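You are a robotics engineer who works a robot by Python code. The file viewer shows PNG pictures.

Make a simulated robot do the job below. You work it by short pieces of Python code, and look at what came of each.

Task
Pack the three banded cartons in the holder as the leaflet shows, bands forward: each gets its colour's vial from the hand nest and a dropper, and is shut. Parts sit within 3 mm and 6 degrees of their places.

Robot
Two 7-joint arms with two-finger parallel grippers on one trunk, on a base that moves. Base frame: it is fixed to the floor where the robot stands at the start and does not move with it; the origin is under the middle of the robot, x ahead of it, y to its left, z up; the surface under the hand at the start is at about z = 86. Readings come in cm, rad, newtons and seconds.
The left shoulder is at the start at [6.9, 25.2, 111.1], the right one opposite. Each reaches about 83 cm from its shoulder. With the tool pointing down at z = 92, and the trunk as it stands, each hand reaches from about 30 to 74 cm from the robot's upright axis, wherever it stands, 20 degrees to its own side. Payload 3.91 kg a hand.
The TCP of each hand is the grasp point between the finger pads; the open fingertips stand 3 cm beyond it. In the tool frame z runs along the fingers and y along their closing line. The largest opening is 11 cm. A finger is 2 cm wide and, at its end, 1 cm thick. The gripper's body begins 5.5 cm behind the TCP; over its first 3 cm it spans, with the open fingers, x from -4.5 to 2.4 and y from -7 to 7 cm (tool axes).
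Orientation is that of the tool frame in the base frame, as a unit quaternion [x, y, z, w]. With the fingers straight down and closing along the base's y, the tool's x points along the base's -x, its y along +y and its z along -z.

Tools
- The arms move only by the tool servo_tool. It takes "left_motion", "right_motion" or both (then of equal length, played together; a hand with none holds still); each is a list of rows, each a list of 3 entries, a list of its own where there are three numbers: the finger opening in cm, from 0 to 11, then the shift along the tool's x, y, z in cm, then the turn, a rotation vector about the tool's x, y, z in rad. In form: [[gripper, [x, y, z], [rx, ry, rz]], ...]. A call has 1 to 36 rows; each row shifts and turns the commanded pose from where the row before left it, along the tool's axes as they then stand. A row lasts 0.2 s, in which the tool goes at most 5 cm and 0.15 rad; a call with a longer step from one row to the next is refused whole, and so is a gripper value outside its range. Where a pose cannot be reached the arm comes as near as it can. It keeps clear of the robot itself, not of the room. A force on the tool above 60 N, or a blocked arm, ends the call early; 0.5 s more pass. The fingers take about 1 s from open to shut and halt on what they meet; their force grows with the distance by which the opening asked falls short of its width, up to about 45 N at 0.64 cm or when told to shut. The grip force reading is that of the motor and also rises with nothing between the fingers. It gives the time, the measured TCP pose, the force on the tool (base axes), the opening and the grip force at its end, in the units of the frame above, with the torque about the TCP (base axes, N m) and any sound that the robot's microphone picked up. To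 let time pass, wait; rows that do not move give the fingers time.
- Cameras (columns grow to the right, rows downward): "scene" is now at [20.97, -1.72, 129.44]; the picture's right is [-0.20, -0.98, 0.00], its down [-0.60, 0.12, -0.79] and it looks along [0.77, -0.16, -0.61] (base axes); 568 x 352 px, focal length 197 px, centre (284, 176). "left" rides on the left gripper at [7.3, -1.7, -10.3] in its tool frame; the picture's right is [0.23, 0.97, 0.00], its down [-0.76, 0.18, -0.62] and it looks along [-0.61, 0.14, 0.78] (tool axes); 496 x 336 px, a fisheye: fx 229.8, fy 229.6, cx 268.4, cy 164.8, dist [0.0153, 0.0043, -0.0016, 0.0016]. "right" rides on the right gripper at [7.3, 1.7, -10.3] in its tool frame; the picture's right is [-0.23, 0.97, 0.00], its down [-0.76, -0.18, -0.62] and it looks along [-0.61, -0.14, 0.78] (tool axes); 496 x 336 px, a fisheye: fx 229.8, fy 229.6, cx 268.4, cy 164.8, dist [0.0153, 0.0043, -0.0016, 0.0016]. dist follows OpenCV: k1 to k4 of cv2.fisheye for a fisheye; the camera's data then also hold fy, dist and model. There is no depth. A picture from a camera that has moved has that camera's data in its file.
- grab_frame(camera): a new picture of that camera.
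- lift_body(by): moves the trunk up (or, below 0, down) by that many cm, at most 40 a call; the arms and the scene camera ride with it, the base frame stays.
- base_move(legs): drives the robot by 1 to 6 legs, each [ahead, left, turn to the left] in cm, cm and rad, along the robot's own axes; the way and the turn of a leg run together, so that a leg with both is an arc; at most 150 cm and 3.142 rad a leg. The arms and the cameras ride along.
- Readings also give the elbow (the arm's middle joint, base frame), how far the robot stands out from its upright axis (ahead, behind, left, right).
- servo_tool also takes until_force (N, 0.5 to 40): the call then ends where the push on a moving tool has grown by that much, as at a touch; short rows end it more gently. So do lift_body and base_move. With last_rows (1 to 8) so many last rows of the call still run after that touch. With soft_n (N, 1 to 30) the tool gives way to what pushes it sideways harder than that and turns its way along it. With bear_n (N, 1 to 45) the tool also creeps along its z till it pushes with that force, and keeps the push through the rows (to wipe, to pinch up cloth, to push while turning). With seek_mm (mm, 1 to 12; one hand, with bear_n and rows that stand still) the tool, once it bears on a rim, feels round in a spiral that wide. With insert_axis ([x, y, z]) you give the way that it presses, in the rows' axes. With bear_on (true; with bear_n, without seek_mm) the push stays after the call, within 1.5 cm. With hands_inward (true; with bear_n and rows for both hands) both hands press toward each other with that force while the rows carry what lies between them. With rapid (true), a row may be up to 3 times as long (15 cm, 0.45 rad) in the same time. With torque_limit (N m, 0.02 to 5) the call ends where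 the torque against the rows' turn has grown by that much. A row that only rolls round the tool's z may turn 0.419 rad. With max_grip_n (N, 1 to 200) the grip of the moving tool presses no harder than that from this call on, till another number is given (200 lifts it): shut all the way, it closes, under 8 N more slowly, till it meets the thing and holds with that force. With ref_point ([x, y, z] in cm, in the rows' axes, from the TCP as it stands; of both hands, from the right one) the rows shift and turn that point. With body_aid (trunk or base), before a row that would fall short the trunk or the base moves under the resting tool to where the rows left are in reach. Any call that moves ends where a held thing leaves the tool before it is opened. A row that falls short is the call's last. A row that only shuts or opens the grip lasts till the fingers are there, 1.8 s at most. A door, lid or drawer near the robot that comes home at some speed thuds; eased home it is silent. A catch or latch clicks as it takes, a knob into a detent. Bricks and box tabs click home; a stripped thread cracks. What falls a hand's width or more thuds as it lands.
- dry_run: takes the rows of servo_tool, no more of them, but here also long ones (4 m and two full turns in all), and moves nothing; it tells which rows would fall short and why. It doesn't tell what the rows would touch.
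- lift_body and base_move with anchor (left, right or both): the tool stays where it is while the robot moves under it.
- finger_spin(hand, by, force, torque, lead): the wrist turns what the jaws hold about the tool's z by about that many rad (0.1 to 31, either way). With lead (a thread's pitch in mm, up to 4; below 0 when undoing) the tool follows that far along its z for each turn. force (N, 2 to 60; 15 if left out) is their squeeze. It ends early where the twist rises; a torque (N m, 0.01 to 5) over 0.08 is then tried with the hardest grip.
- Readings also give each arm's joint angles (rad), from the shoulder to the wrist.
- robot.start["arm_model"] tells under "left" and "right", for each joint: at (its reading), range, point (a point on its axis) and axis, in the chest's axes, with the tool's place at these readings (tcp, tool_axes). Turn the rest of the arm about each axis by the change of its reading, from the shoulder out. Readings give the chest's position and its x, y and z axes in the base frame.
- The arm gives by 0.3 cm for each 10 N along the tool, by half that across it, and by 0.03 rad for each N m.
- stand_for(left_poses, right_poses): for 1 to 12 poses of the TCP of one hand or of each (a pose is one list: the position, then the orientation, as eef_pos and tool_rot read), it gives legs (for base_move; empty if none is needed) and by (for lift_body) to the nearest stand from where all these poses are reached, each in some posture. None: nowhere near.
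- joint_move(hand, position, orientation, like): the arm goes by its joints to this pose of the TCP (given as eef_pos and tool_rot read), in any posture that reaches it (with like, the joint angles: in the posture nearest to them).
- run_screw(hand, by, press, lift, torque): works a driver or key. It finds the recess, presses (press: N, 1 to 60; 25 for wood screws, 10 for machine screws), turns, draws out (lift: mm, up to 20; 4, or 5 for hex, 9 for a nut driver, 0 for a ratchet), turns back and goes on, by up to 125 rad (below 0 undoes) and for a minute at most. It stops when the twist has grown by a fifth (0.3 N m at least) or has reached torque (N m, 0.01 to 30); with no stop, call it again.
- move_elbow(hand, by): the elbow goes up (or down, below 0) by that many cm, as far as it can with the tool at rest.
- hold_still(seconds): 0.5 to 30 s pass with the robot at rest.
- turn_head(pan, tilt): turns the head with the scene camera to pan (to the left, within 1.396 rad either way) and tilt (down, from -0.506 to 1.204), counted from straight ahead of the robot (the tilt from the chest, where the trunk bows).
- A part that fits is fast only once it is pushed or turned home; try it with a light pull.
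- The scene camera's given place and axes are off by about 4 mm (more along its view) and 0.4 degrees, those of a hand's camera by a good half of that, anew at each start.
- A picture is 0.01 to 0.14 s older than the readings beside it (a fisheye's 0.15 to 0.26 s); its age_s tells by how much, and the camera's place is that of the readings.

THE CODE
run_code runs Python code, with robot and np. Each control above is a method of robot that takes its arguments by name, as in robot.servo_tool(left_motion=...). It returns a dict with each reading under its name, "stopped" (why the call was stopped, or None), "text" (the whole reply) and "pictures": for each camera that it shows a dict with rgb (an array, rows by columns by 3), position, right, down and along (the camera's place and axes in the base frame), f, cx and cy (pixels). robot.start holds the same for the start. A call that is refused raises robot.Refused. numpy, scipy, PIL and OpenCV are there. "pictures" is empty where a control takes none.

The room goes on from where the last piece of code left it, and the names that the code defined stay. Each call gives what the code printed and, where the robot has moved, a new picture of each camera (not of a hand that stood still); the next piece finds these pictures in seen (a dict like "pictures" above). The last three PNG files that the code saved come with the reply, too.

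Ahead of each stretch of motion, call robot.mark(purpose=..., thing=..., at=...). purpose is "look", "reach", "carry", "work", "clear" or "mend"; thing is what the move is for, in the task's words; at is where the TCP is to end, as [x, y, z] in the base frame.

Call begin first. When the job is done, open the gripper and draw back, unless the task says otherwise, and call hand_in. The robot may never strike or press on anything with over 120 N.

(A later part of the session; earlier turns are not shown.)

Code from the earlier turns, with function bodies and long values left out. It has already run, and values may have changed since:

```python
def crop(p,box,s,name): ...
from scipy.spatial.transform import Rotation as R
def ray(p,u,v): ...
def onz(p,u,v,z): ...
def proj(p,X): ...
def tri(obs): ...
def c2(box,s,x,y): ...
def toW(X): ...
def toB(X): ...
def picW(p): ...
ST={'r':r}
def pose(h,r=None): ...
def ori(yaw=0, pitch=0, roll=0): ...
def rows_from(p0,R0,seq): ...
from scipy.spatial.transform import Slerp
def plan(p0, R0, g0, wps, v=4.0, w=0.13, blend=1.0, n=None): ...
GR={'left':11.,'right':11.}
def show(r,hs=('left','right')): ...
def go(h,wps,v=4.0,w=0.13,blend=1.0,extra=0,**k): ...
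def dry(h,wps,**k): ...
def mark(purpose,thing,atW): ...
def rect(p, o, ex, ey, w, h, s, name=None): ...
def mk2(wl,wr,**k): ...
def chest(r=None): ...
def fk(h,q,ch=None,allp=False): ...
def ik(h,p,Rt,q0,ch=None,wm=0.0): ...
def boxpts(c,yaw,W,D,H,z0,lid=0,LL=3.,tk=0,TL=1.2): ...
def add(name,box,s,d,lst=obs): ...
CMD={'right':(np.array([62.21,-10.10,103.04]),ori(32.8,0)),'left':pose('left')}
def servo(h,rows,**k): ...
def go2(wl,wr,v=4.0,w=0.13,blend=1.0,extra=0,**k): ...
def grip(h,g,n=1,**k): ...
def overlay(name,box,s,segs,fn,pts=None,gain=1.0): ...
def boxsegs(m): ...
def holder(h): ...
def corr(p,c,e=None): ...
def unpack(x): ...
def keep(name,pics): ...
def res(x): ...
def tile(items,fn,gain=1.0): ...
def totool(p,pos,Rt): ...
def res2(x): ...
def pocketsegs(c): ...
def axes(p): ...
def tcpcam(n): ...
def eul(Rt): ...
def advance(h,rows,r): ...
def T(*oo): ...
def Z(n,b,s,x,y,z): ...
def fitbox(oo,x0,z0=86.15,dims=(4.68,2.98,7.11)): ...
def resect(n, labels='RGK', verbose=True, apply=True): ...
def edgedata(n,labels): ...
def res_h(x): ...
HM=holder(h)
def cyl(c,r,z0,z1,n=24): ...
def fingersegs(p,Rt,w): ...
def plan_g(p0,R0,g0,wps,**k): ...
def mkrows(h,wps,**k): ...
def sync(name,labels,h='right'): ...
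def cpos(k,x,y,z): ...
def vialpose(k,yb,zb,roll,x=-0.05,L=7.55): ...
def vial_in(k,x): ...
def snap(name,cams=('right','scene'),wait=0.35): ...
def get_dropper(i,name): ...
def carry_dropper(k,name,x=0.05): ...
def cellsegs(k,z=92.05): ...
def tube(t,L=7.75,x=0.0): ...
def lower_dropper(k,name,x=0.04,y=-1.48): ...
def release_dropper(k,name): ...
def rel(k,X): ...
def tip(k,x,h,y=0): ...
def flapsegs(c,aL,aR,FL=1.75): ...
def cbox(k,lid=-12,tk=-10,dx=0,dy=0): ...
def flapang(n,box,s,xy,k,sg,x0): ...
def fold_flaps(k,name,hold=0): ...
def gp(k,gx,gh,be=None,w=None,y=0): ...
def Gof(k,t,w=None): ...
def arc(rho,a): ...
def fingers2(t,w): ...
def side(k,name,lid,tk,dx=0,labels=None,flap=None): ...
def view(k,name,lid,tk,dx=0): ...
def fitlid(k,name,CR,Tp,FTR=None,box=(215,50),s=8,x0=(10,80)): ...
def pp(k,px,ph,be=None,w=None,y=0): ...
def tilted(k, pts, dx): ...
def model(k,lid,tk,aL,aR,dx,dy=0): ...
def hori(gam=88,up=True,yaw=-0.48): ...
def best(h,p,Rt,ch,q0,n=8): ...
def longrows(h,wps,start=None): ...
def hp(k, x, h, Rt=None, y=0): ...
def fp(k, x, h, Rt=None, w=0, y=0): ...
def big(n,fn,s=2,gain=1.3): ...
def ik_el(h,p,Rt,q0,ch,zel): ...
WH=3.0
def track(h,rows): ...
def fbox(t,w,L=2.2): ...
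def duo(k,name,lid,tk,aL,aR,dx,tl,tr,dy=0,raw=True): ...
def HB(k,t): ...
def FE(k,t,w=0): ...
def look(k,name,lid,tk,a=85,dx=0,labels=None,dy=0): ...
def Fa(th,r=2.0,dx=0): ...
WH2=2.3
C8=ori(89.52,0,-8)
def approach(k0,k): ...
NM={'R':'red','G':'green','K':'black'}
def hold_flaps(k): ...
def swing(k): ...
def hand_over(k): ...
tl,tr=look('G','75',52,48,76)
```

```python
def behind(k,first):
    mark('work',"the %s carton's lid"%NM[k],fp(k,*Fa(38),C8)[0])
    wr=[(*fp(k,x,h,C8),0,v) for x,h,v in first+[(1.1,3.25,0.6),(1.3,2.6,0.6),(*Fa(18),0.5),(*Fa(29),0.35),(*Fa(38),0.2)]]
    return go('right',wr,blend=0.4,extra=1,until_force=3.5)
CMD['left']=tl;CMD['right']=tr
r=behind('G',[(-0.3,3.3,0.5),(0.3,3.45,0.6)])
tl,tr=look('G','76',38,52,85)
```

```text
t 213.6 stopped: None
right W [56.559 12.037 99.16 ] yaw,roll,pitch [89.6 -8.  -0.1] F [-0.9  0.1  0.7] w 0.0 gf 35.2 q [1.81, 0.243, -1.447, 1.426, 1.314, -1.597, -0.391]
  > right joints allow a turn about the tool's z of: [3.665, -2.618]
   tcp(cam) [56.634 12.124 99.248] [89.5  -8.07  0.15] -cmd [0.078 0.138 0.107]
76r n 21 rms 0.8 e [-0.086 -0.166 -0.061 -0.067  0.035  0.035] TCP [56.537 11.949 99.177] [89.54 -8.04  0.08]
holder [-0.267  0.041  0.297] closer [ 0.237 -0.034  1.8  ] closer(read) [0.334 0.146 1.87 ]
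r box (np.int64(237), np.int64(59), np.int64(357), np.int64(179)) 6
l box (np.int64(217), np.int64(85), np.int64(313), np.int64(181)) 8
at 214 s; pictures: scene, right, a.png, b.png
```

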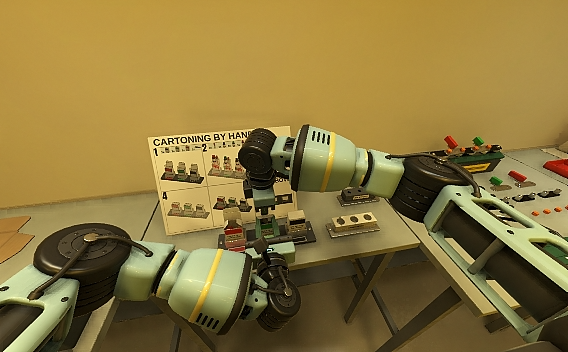

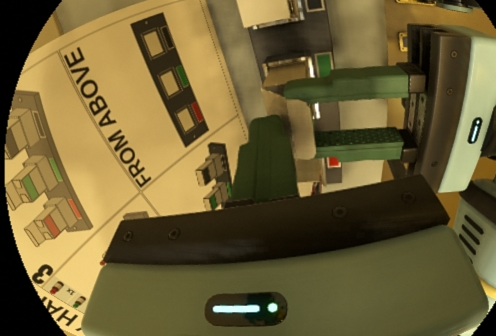

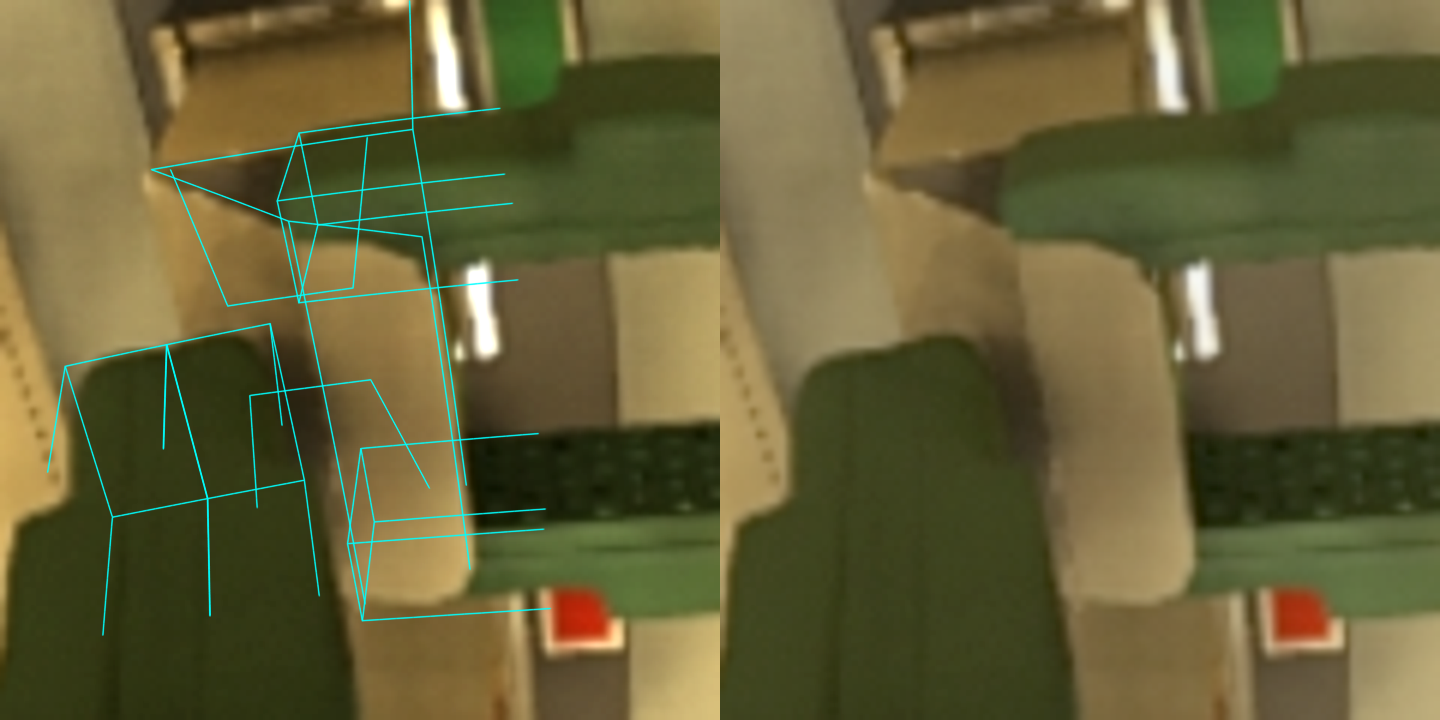

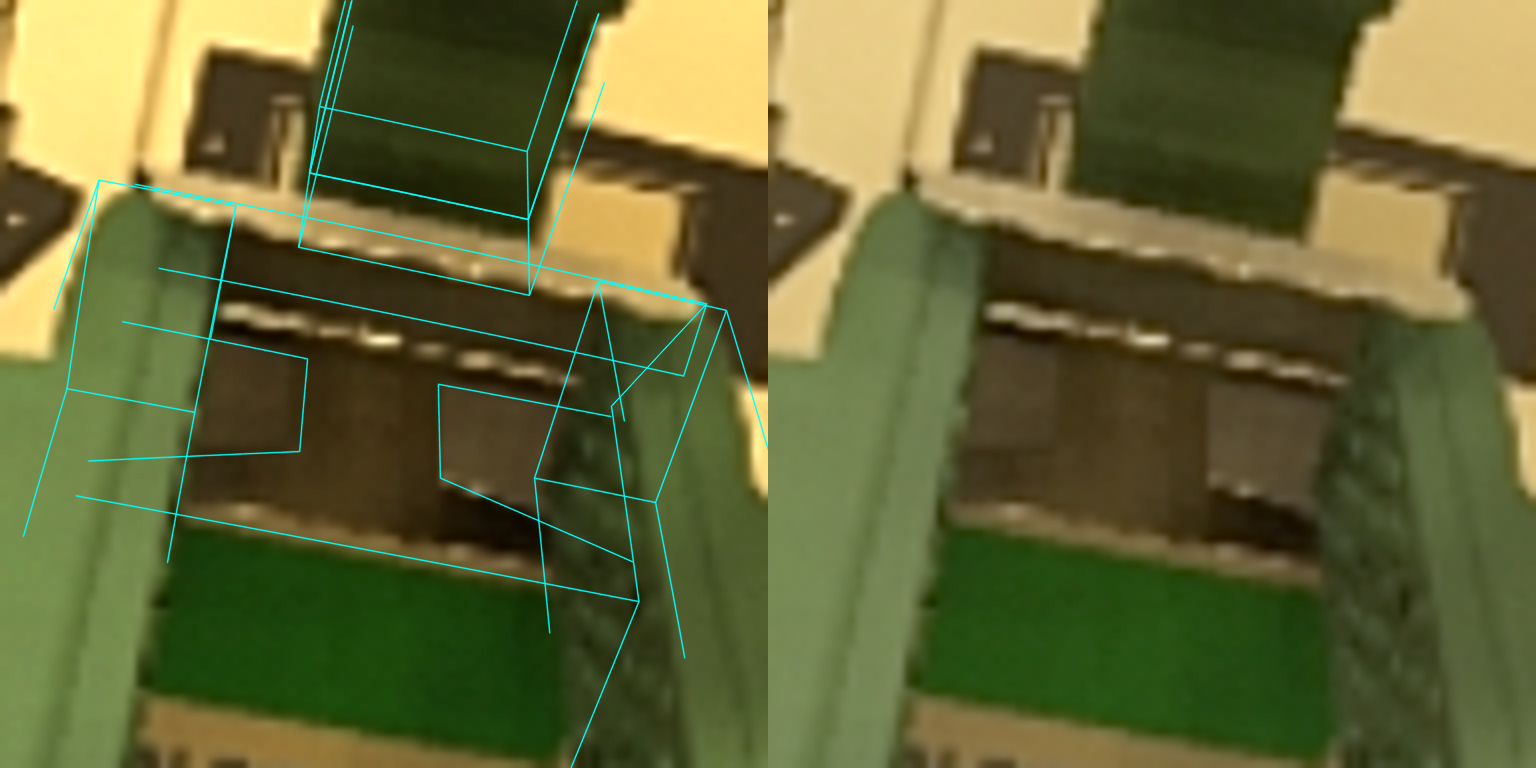

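```python
def withdraw(k,h_end=1.45,th=55):
    mark('work',"the %s carton's lid"%NM[k],fp(k,*Fa(th),C8)[0])
    wl=[(*hp(k,-0.8,0.33),WH,0.2),(*hp(k,-2.2,0.35),WH,0.7),(*hp(k,-2.75,h_end),WH,0.7)]
    wr=[(*fp(k,*Fa(42),C8),0,0.07),(*fp(k,*Fa(43),C8),0,0.012)]
    r=go2(wl,wr,blend=0.4,until_force=4)
    if r['stopped']: return r
    return go('right',[(*fp(k,*Fa(th),C8),0,0.14)],blend=0.3,extra=1,until_force=3)
def cbox(k,lid=-12,tk=-10,dx=0,dy=0): return boxpts(HM[k][:2]+[dx,dy],-0.48,4.76,2.98,7.33,87.03,lid,2.85,tk,1.42)
CMD['left']=tl;CMD['right']=tr
r=withdraw('G')
tl,tr=look('G','77',55,35,76)
```

```text
t 215.7 stopped: None
left W [50.012 11.961 96.86 ] yaw,roll,pitch [179.3   0.  -88.1] F [ 1.1  0.8 -0.1] w 3.02 gf 0.0 q [1.707, 0.04, -2.075, 1.848, -0.202, -1.883, -1.122]
right W [56.392 12.069 99.04 ] yaw,roll,pitch [89.6 -8.  -0.1] F [-1.1 -0.3  0. ] w 0.0 gf 34.9 q [1.806, 0.244, -1.449, 1.435, 1.312, -1.595, -0.384]
  > left joints allow a turn about the tool's z of: [1.745, -5.061]
  > right joints allow a turn about the tool's z of: [3.665, -2.618]
   tcp(cam) [50.059 12.097 96.694] [179.53   0.21 -88.16] -cmd [ 0.161  0.054 -0.11 ]
   tcp(cam) [56.545 12.216 98.912] [89.53 -8.04  0.2 ] -cmd [ 0.125  0.229 -0.117]
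t 217.2 stopped: None
right W [56.064 12.115 98.54 ] yaw,roll,pitch [89.6 -8.  -0.1] F [0.  0.2 0.4] w 0.0 gf 34.3 q [1.799, 0.248, -1.452, 1.447, 1.307, -1.592, -0.375]
  > right joints allow a turn about the tool's z of: [3.491, -2.618]
   tcp(cam) [56.133 12.128 98.553] [89.52 -7.99  0.07] -cmd [-0.009  0.138 -0.166]
77r n 36 rms 0.22 e [-0.065 -0.093 -0.021 -0.035  0.03   0.08 ] TCP [56.056 12.046 98.535] [89.62 -7.96  0.03]
holder [-2.607  0.056  1.35 ] closer [-0.249  0.056  1.159] closer(read) [-0.168  0.154  1.186]
r box (np.int64(229), np.int64(63), np.int64(349), np.int64(183)) 6
l box (np.int64(214), np.int64(80), np.int64(310), np.int64(176)) 8
at 218 s; pictures: scene, right, left, a.png, b.png
```

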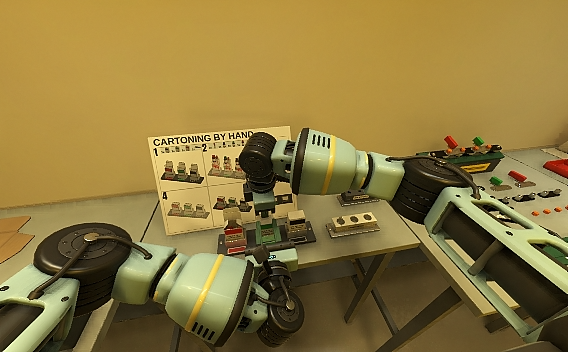

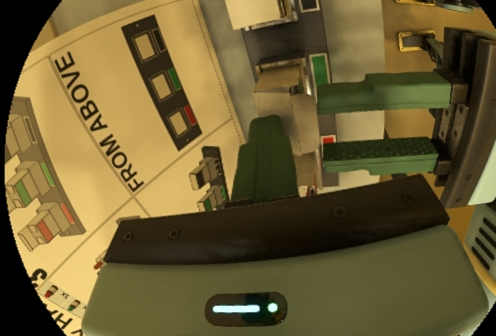

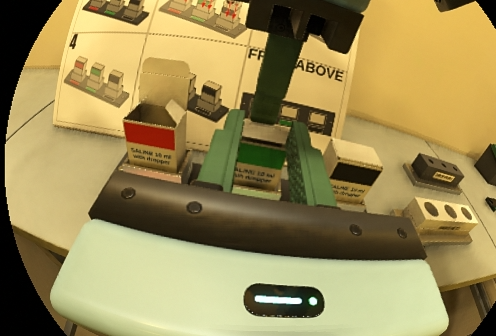

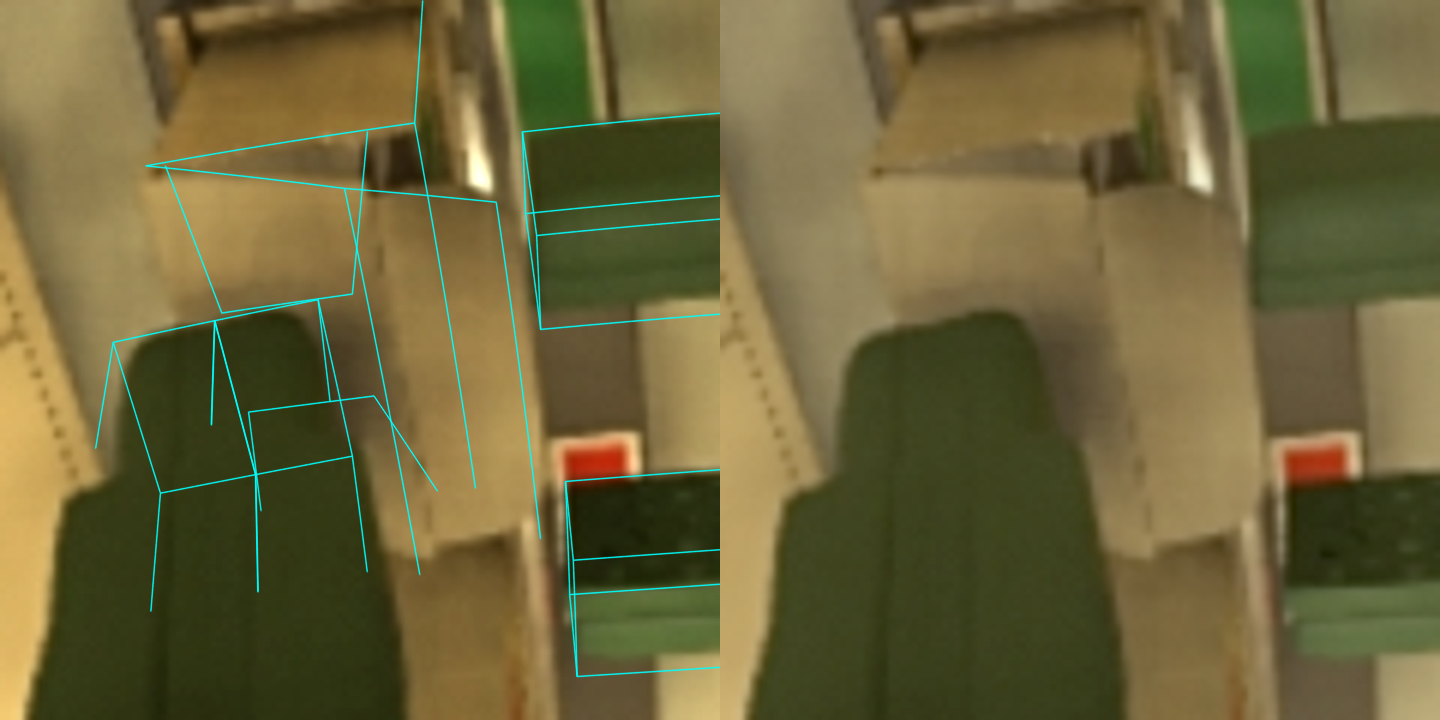

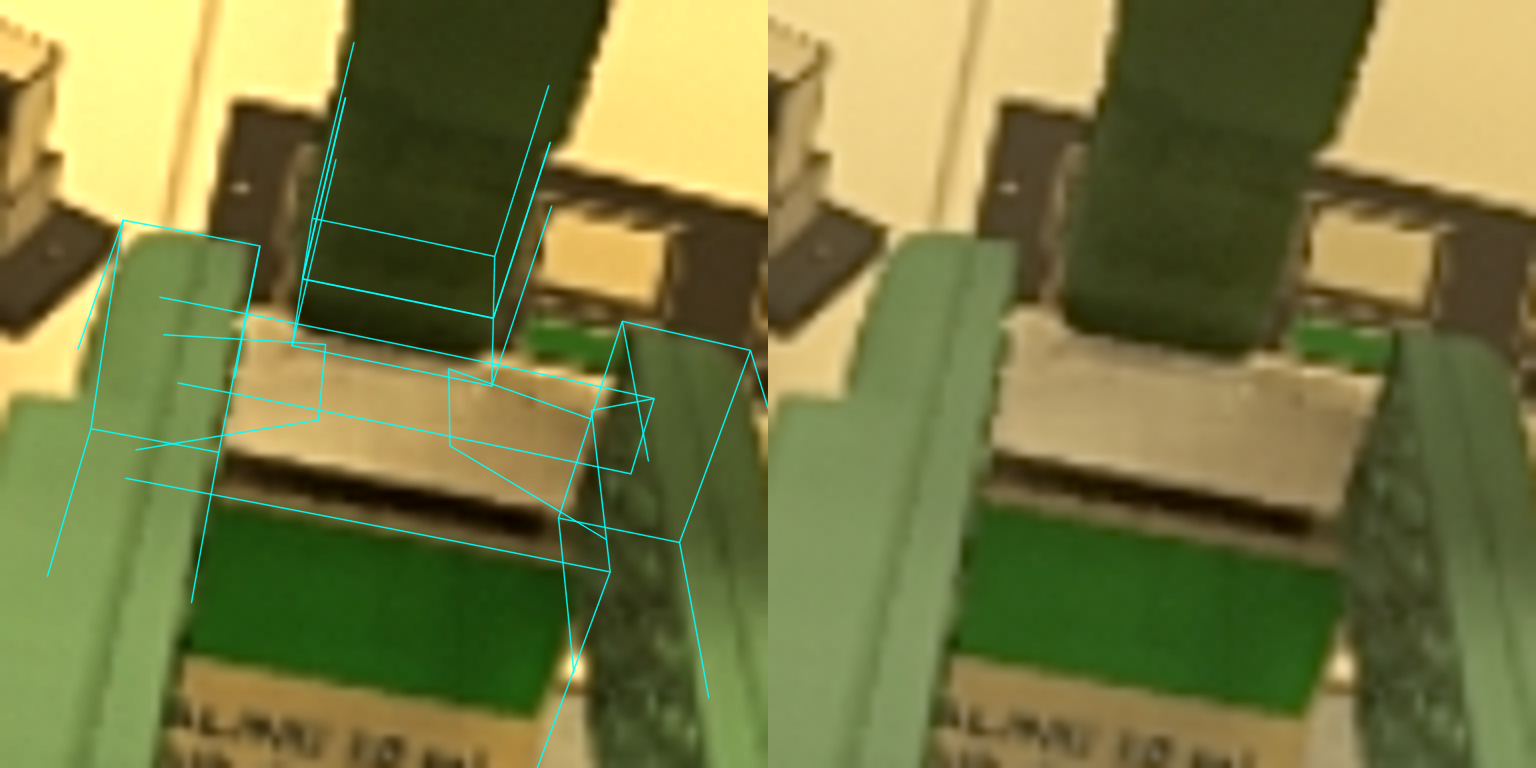

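```python
def both(segs,extra=1,**k):
    # segs: (rows, left (p,R,g), right (p,R,g)); straight, in step
    out={}
    for i,h in ((1,'left'),(2,'right')):
        p0,R0=CMD[h];seq=[]
        for s in segs:
            n=s[0];p1,R1,g=s[i] if s[i] is not None else (p0,R0,GR[h] if not seq else seq[-1][2])
            sl=Slerp([0,1],R.concatenate([R0,R1]))
            seq+=[(p0+(p1-p0)*j/n,sl(j/n),g) for j in range(1,n+1)];p0,R0=p1,R1
        seq+=[seq[-1]]*extra
        out[h]=rows_from(*CMD[h],seq)
    r=robot.servo_tool(left_motion=out['left'],right_motion=out['right'],**k);ST['r']=r;show(r)
    for h in out: advance(h,out[h],r)
    return r
CMD['left']=tl;CMD['right']=tr
k='G'
mark('work',"the green carton's tuck",hp(k,-1.35,0.42)[0])
L=lambda x,h,g=WH2:(*hp(k,x,h),g)
C=lambda th:(*fp(k,*Fa(th),C8),0)
r=both([(2,L(-2.65,0.92),None),(1,L(-2.45,0.9),None),(3,L(-2.28,0.45),None),(3,L(-1.85,0.38),C(54)),(3,L(-1.38,0.38),C(53))],until_force=3.5)
tl,tr=look('G','78',54,105,76)
```

```text
t 220.5 stopped: None
left W [51.336 12.012 95.87 ] yaw,roll,pitch [179.4  -0.3 -88.1] F [-0.6  0.3  0.5] w 2.28 gf 0.1 q [1.695, 0.038, -2.079, 1.798, -0.204, -1.84, -1.117]
right W [56.225 11.966 98.86 ] yaw,roll,pitch [89.  -8.1  0.1] F [-0.6 -0.2 -0.1] w 0.0 gf 34.8 q [1.803, 0.25, -1.447, 1.445, 1.307, -1.597, -0.37]
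  > left joints allow a turn about the tool's z of: [1.745, -5.061]
  > right joints allow a turn about the tool's z of: [3.491, -2.618]
   tcp(cam) [51.269 12.086 95.827] [179.45  -0.15 -87.89] -cmd [0.001 0.055 0.093]
   tcp(cam) [56.197 12.017 98.728] [89.05 -8.1   0.15] -cmd [ 0.014  0.027 -0.046]
78r n 35 rms 0.09 e [-0.032 -0.104  0.033 -0.013  0.017  0.04 ] TCP [56.157 11.913 98.759] [89.09 -8.08  0.13]
holder [-1.381  0.054  0.468] closer [-0.14  -0.065  1.382] closer(read) [-0.1    0.041  1.351]
r box (np.int64(231), np.int64(63), np.int64(351), np.int64(183)) 6
l box (np.int64(217), np.int64(79), np.int64(313), np.int64(175)) 8
at 221 s; pictures: scene, left, a.png, b.png
```

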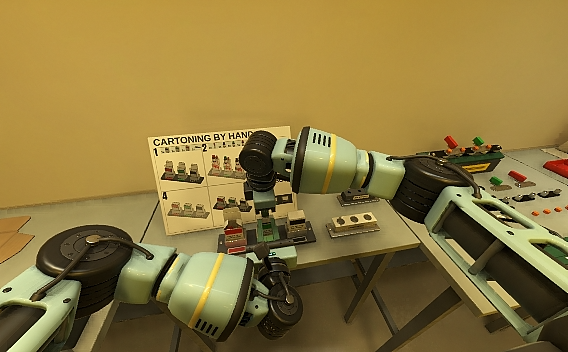

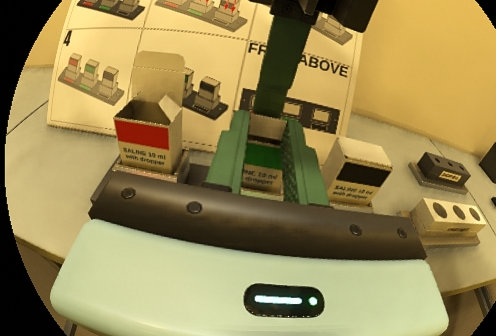

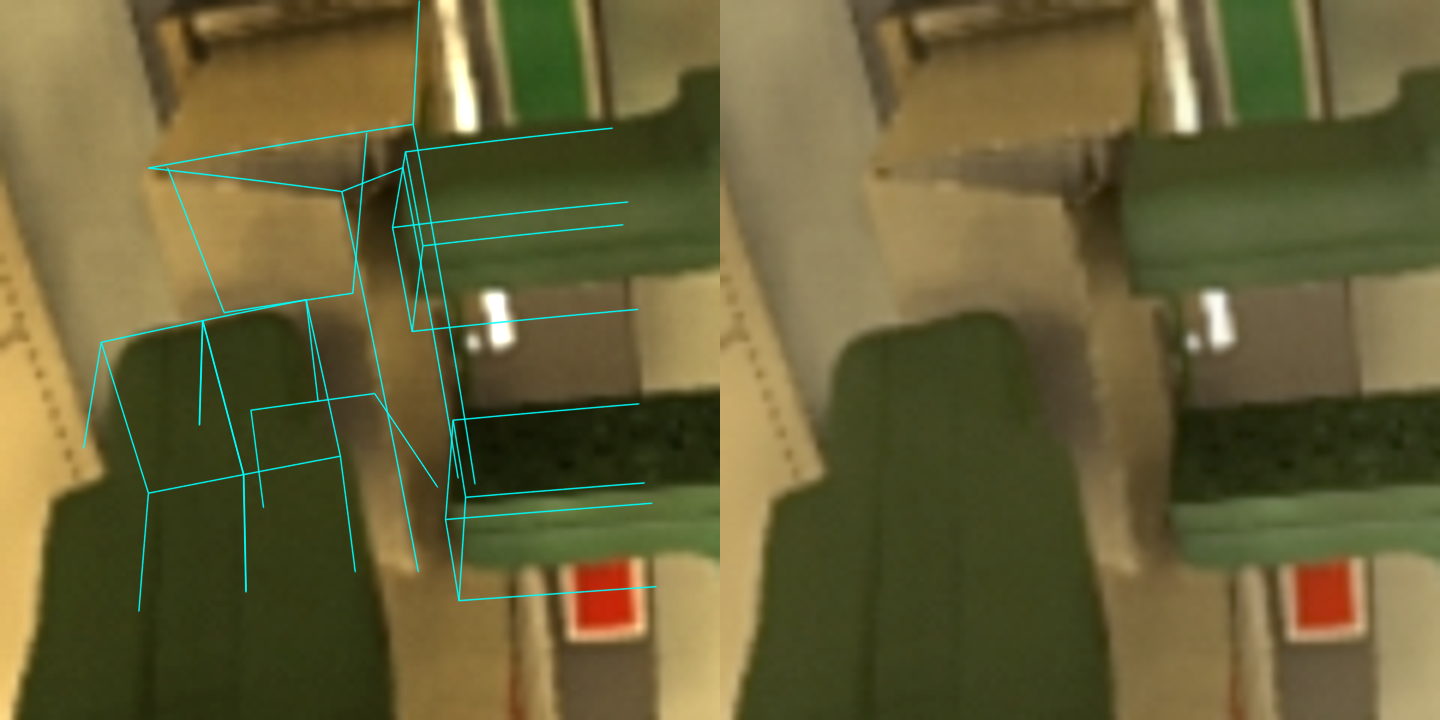

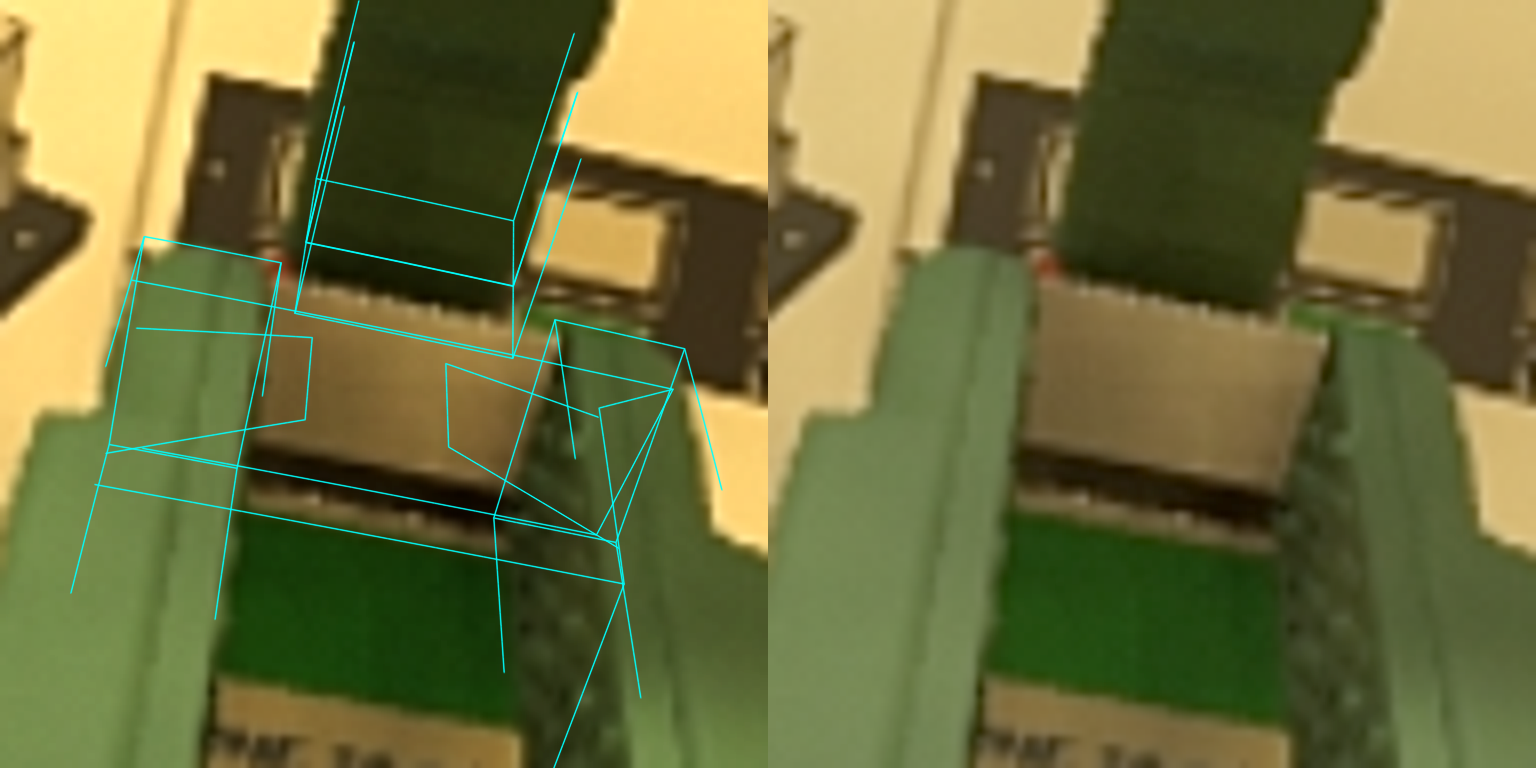

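```python
CMD['left']=tl;CMD['right']=tr
mark('work',"the green carton's lid",fp(k,*Fa(67),C8)[0])
r=both([(2,L(-1.22,0.45),C(57)),(4,None,C(67))],until_force=3)
tl,tr=look('G','79',68,105,82)
```

```text
t 222.1 stopped: None
left W [51.42  11.975 95.75 ] yaw,roll,pitch [179.5  -0.3 -87.9] F [ 0.5  0.3 -0.5] w 2.28 gf 0.0 q [1.695, 0.038, -2.079, 1.796, -0.204, -1.836, -1.117]
right W [56.051 12.121 98.44 ] yaw,roll,pitch [89.6 -8.  -0.5] F [0.4 0.2 0.3] w 0.0 gf 34.5 q [1.799, 0.241, -1.454, 1.443, 1.304, -1.599, -0.374]
  > left joints allow a turn about the tool's z of: [1.745, -5.061]
  > right joints allow a turn about the tool's z of: [3.491, -2.618]
   tcp(cam) [51.152 12.06  95.858] [179.49  -0.1  -87.89] -cmd [-0.276  0.03   0.054]
   tcp(cam) [56.016 12.106 98.398] [89.58 -7.96 -0.35] -cmd [0.082 0.114 0.042]
79r n 33 rms 0.1 e [ 0.013 -0.004  0.04   0.022 -0.006  0.078] TCP [56.02  12.11  98.441] [89.66 -7.97 -0.33]
holder [-1.498  0.029  0.498] closer [-0.285  0.1    1.065] closer(read) [-0.29   0.095  1.022]
r box (np.int64(228), np.int64(63), np.int64(348), np.int64(183)) 6
l box (np.int64(216), np.int64(78), np.int64(312), np.int64(174)) 8
at 222 s; pictures: scene, right, a.png, b.png
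```

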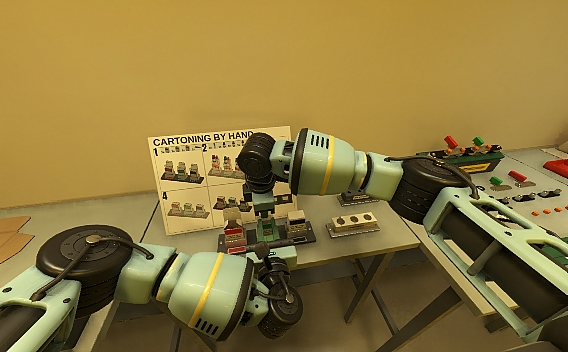

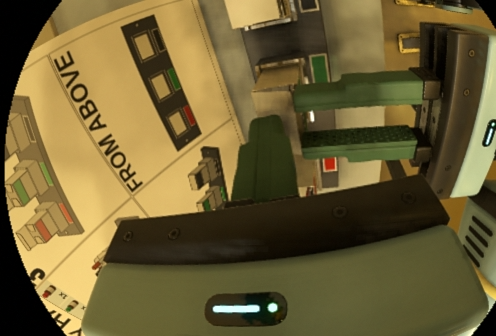

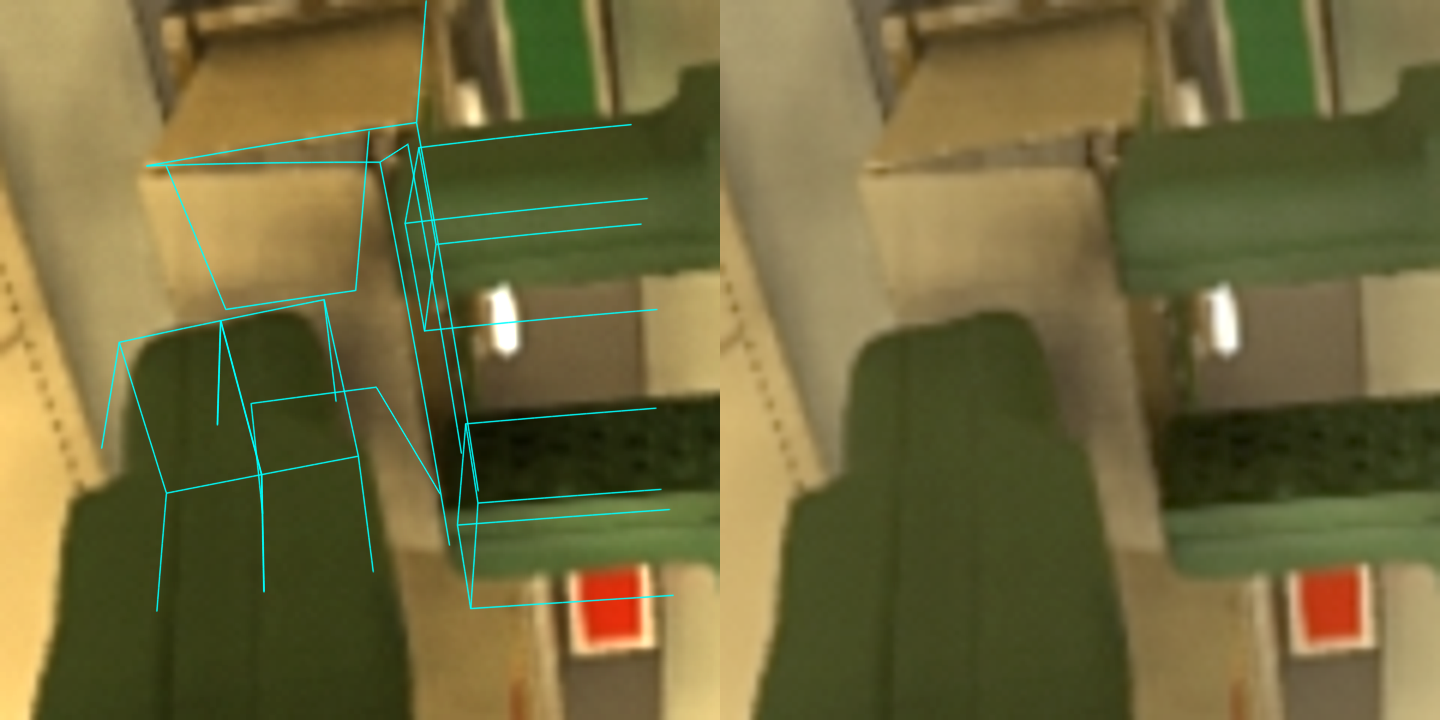

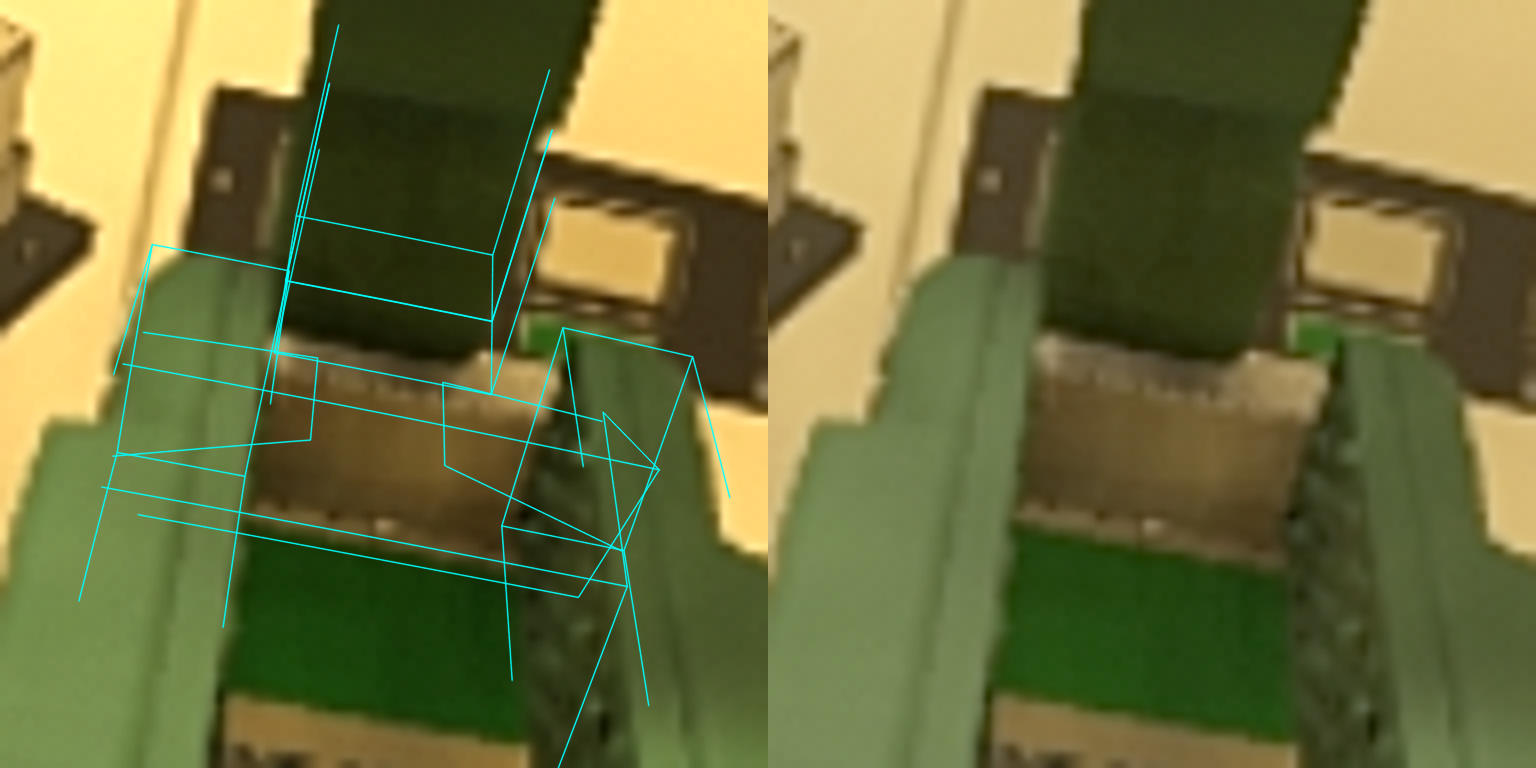

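```python
CMD['right']=tr
def home(k):
    mark('work',"the %s carton's lid"%NM[k],fp(k,-0.65,0.3,C8)[0])
    L=lambda x,h,g=WH2:(*hp(k,x,h),g)
    r=both([(2,L(-1.3,0.45),(*fp(k,-0.42,0.82,C8),0)),(3,L(-3.0,0.7,WH),(*fp(k,-0.55,0.55,C8),0))],extra=0,until_force=4)
    if r['stopped']: return r
    return servo('right',[[0,[0,0,0],[0,0,0]]]*5,bear_n=5)
r=home('G')
tl,tr=look('G','80',90,90,88)
```

```text
t 223.7 stopped: None
left W [49.576 11.817 96.22 ] yaw,roll,pitch [179.3  -0.3 -87.9] F [-1.2  0.3  0.1] w 2.99 gf 0.0 q [1.688, 0.033, -2.08, 1.845, -0.211, -1.894, -1.127]
right W [55.869 12.034 97.94 ] yaw,roll,pitch [89.5 -8.1 -0.1] F [ 0.5  0.1 -1. ] w 0.0 gf 34.8 q [1.785, 0.253, -1.456, 1.463, 1.295, -1.587, -0.365]
  > left joints allow a turn about the tool's z of: [1.745, -5.061]
  > right joints allow a turn about the tool's z of: [3.665, -2.618]
  > heard: thud
   tcp(cam) [49.25  11.927 96.1  ] [179.36  -0.12 -87.9 ] -cmd [-0.398 -0.117  0.046]
   tcp(cam) [55.872 12.056 97.898] [89.56 -8.13  0.13] -cmd [ 0.119  0.063 -0.029]
t 224.9 stopped: None
right W [55.865 11.98  97.81 ] yaw,roll,pitch [89.5 -8.   0.1] F [ 0.3 -0.5  5.4] w 0.0 gf 35.0 q [1.784, 0.253, -1.454, 1.459, 1.293, -1.585, -0.367]
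  > right joints allow a turn about the tool's z of: [3.665, -2.618]
   tcp(cam) [55.863 12.257 97.816] [89.42 -8.09  0.21] -cmd [ 0.111  0.263 -0.111]
80r n 29 rms 0.12 e [-0.074  0.    -0.018 -0.004  0.032  0.098] TCP [55.772 12.262 97.795] [89.52 -8.05  0.21]
holder [-3.406 -0.123  0.734] closer [-0.531  0.279  0.418] closer(read) [-0.437  0.276  0.438]
r box (np.int64(223), np.int64(66), np.int64(343), np.int64(186)) 6
l box (np.int64(214), np.int64(68), np.int64(310), np.int64(164)) 8
at 225 s; pictures: scene, right, left, a.png, b.png
```

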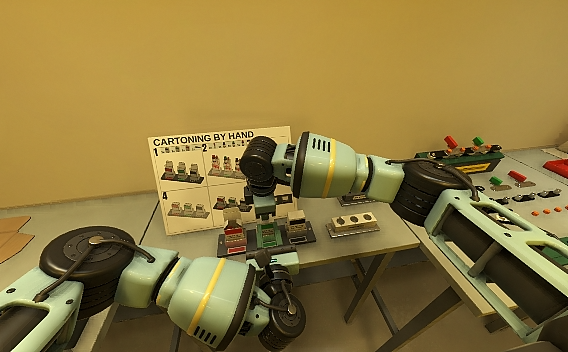

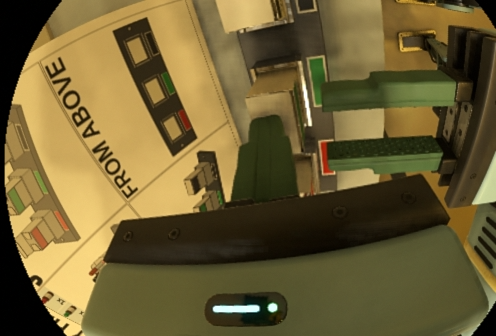

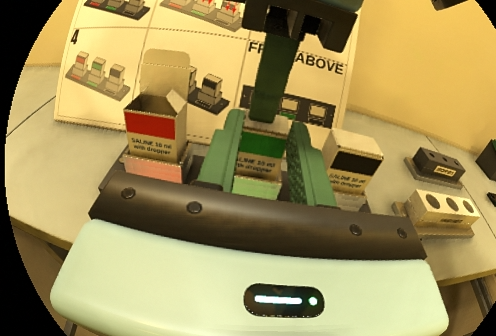

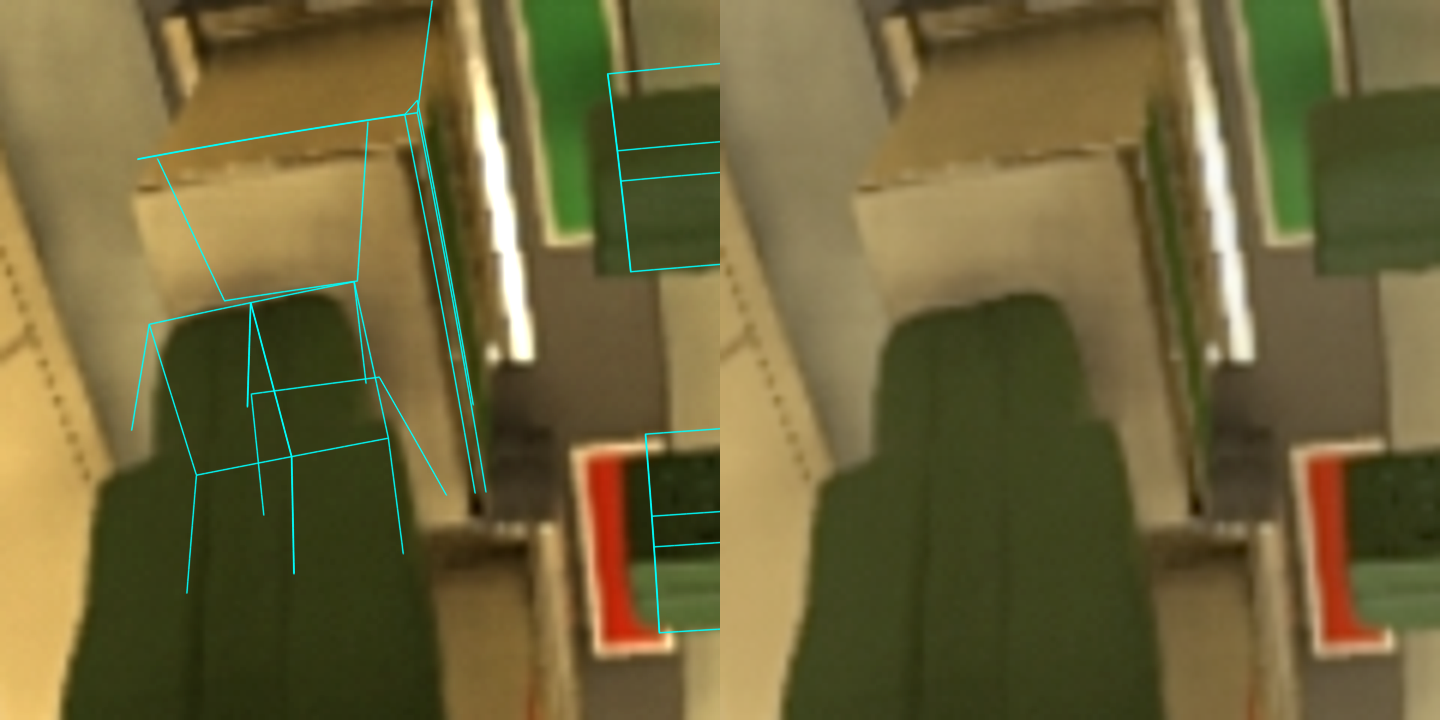

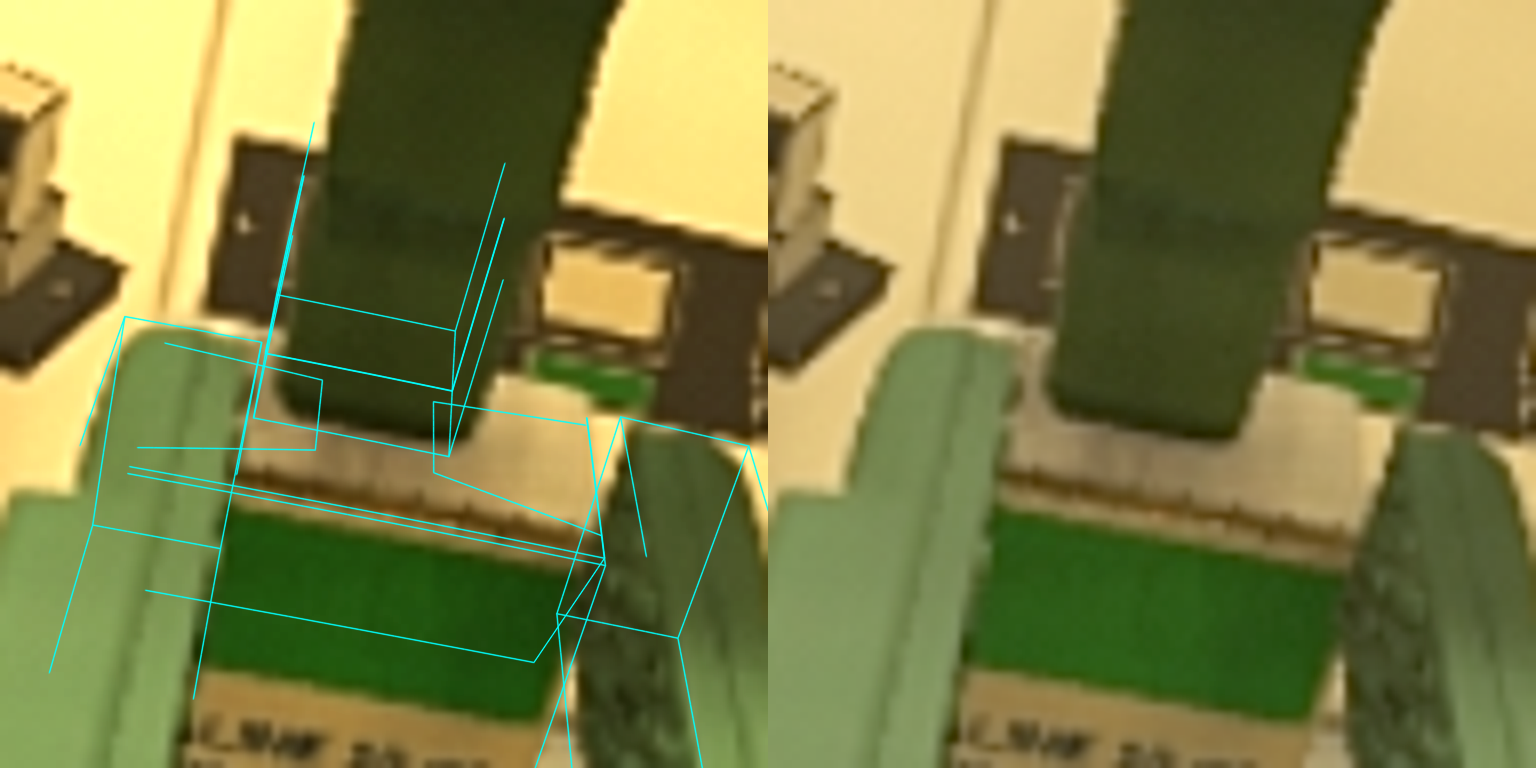

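```python
CMD['left']=(pose('left')[0]*0.5+tl[0]*0.5,tl[1]);CMD['right']=(pose('right')[0]+[-0.05,0,-0.15],tr[1])
k0,k='G','R'
wl=[(*hp(k,-3.0,1.45,y=-1.5),WH,2.5),(*hp(k,-2.4,1.45),WH,1.5)]
wr=[(*fp(k0,-0.4,1.8,C8),0,1.2),(*fp(k0,3.3,3.4,C8,y=3.5),0,2.5),(*fp(k,3.2,3.7,C8),0,2.5)]
a,b=mk2(wl,wr,blend=0.8);d=robot.dry_run(left_motion=a,right_motion=b);print(d['text'])
if 'every row' in d['text']:
    mark('reach',"the red carton's dust flaps and lid",wl[-1][0])
    r=go2(wl,wr,blend=0.8,extra=1)
    print(toW(np.array(r['left_elbow'])))
    tl,tr=look('R','81',-12,5,46,labels='KGR')
    tile([('81l',(300,90,430,220),8)],'c.png',1.2)
```

```text
every row is in reach
t 226.9 stopped: None
left W [50.573 21.067 96.81 ] yaw,roll,pitch [179.4  -0.2 -87.8] F [-0.1  0.5 -0.6] w 2.99 gf 0.0 q [1.689, 0.332, -2.077, 2.053, -0.356, -1.826, -1.168]
right W [ 59.563  21.192 100.95 ] yaw,roll,pitch [89.5 -8.   0.1] F [ 0.4 -0.4 -0.2] w 0.0 gf 34.3 q [1.857, -0.086, -1.426, 0.986, 1.304, -1.59, -0.503]
  > left joints allow a turn about the tool's z of: [2.443, -5.236]
  > right joints allow a turn about the tool's z of: [3.665, -2.443]
   tcp(cam) [50.45  21.218 96.741] [179.5   -0.18 -87.92] -cmd [ 0.127  0.176 -0.063]
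   tcp(cam) [ 59.618  21.03  100.96 ] [89.45 -8.08  0.17] -cmd [ 0.04   0.066 -0.117]
[ 37.463  48.664 110.43 ]
81r n 30 rms 0.8 e [-0.126 -0.004 -0.016 -0.014  0.048 -0.03 ] TCP [ 59.487  21.022 100.939] [89.42 -8.03  0.15]
holder [-2.276  0.18   1.382] closer [3.11  0.066 3.562] closer(read) [3.244 0.076 3.582]
r box (np.int64(276), np.int64(42), np.int64(396), np.int64(162)) 6
l box (np.int64(216), np.int64(83), np.int64(312), np.int64(179)) 8
at 227 s; pictures: scene, right, left, a.png, b.png, c.png
```

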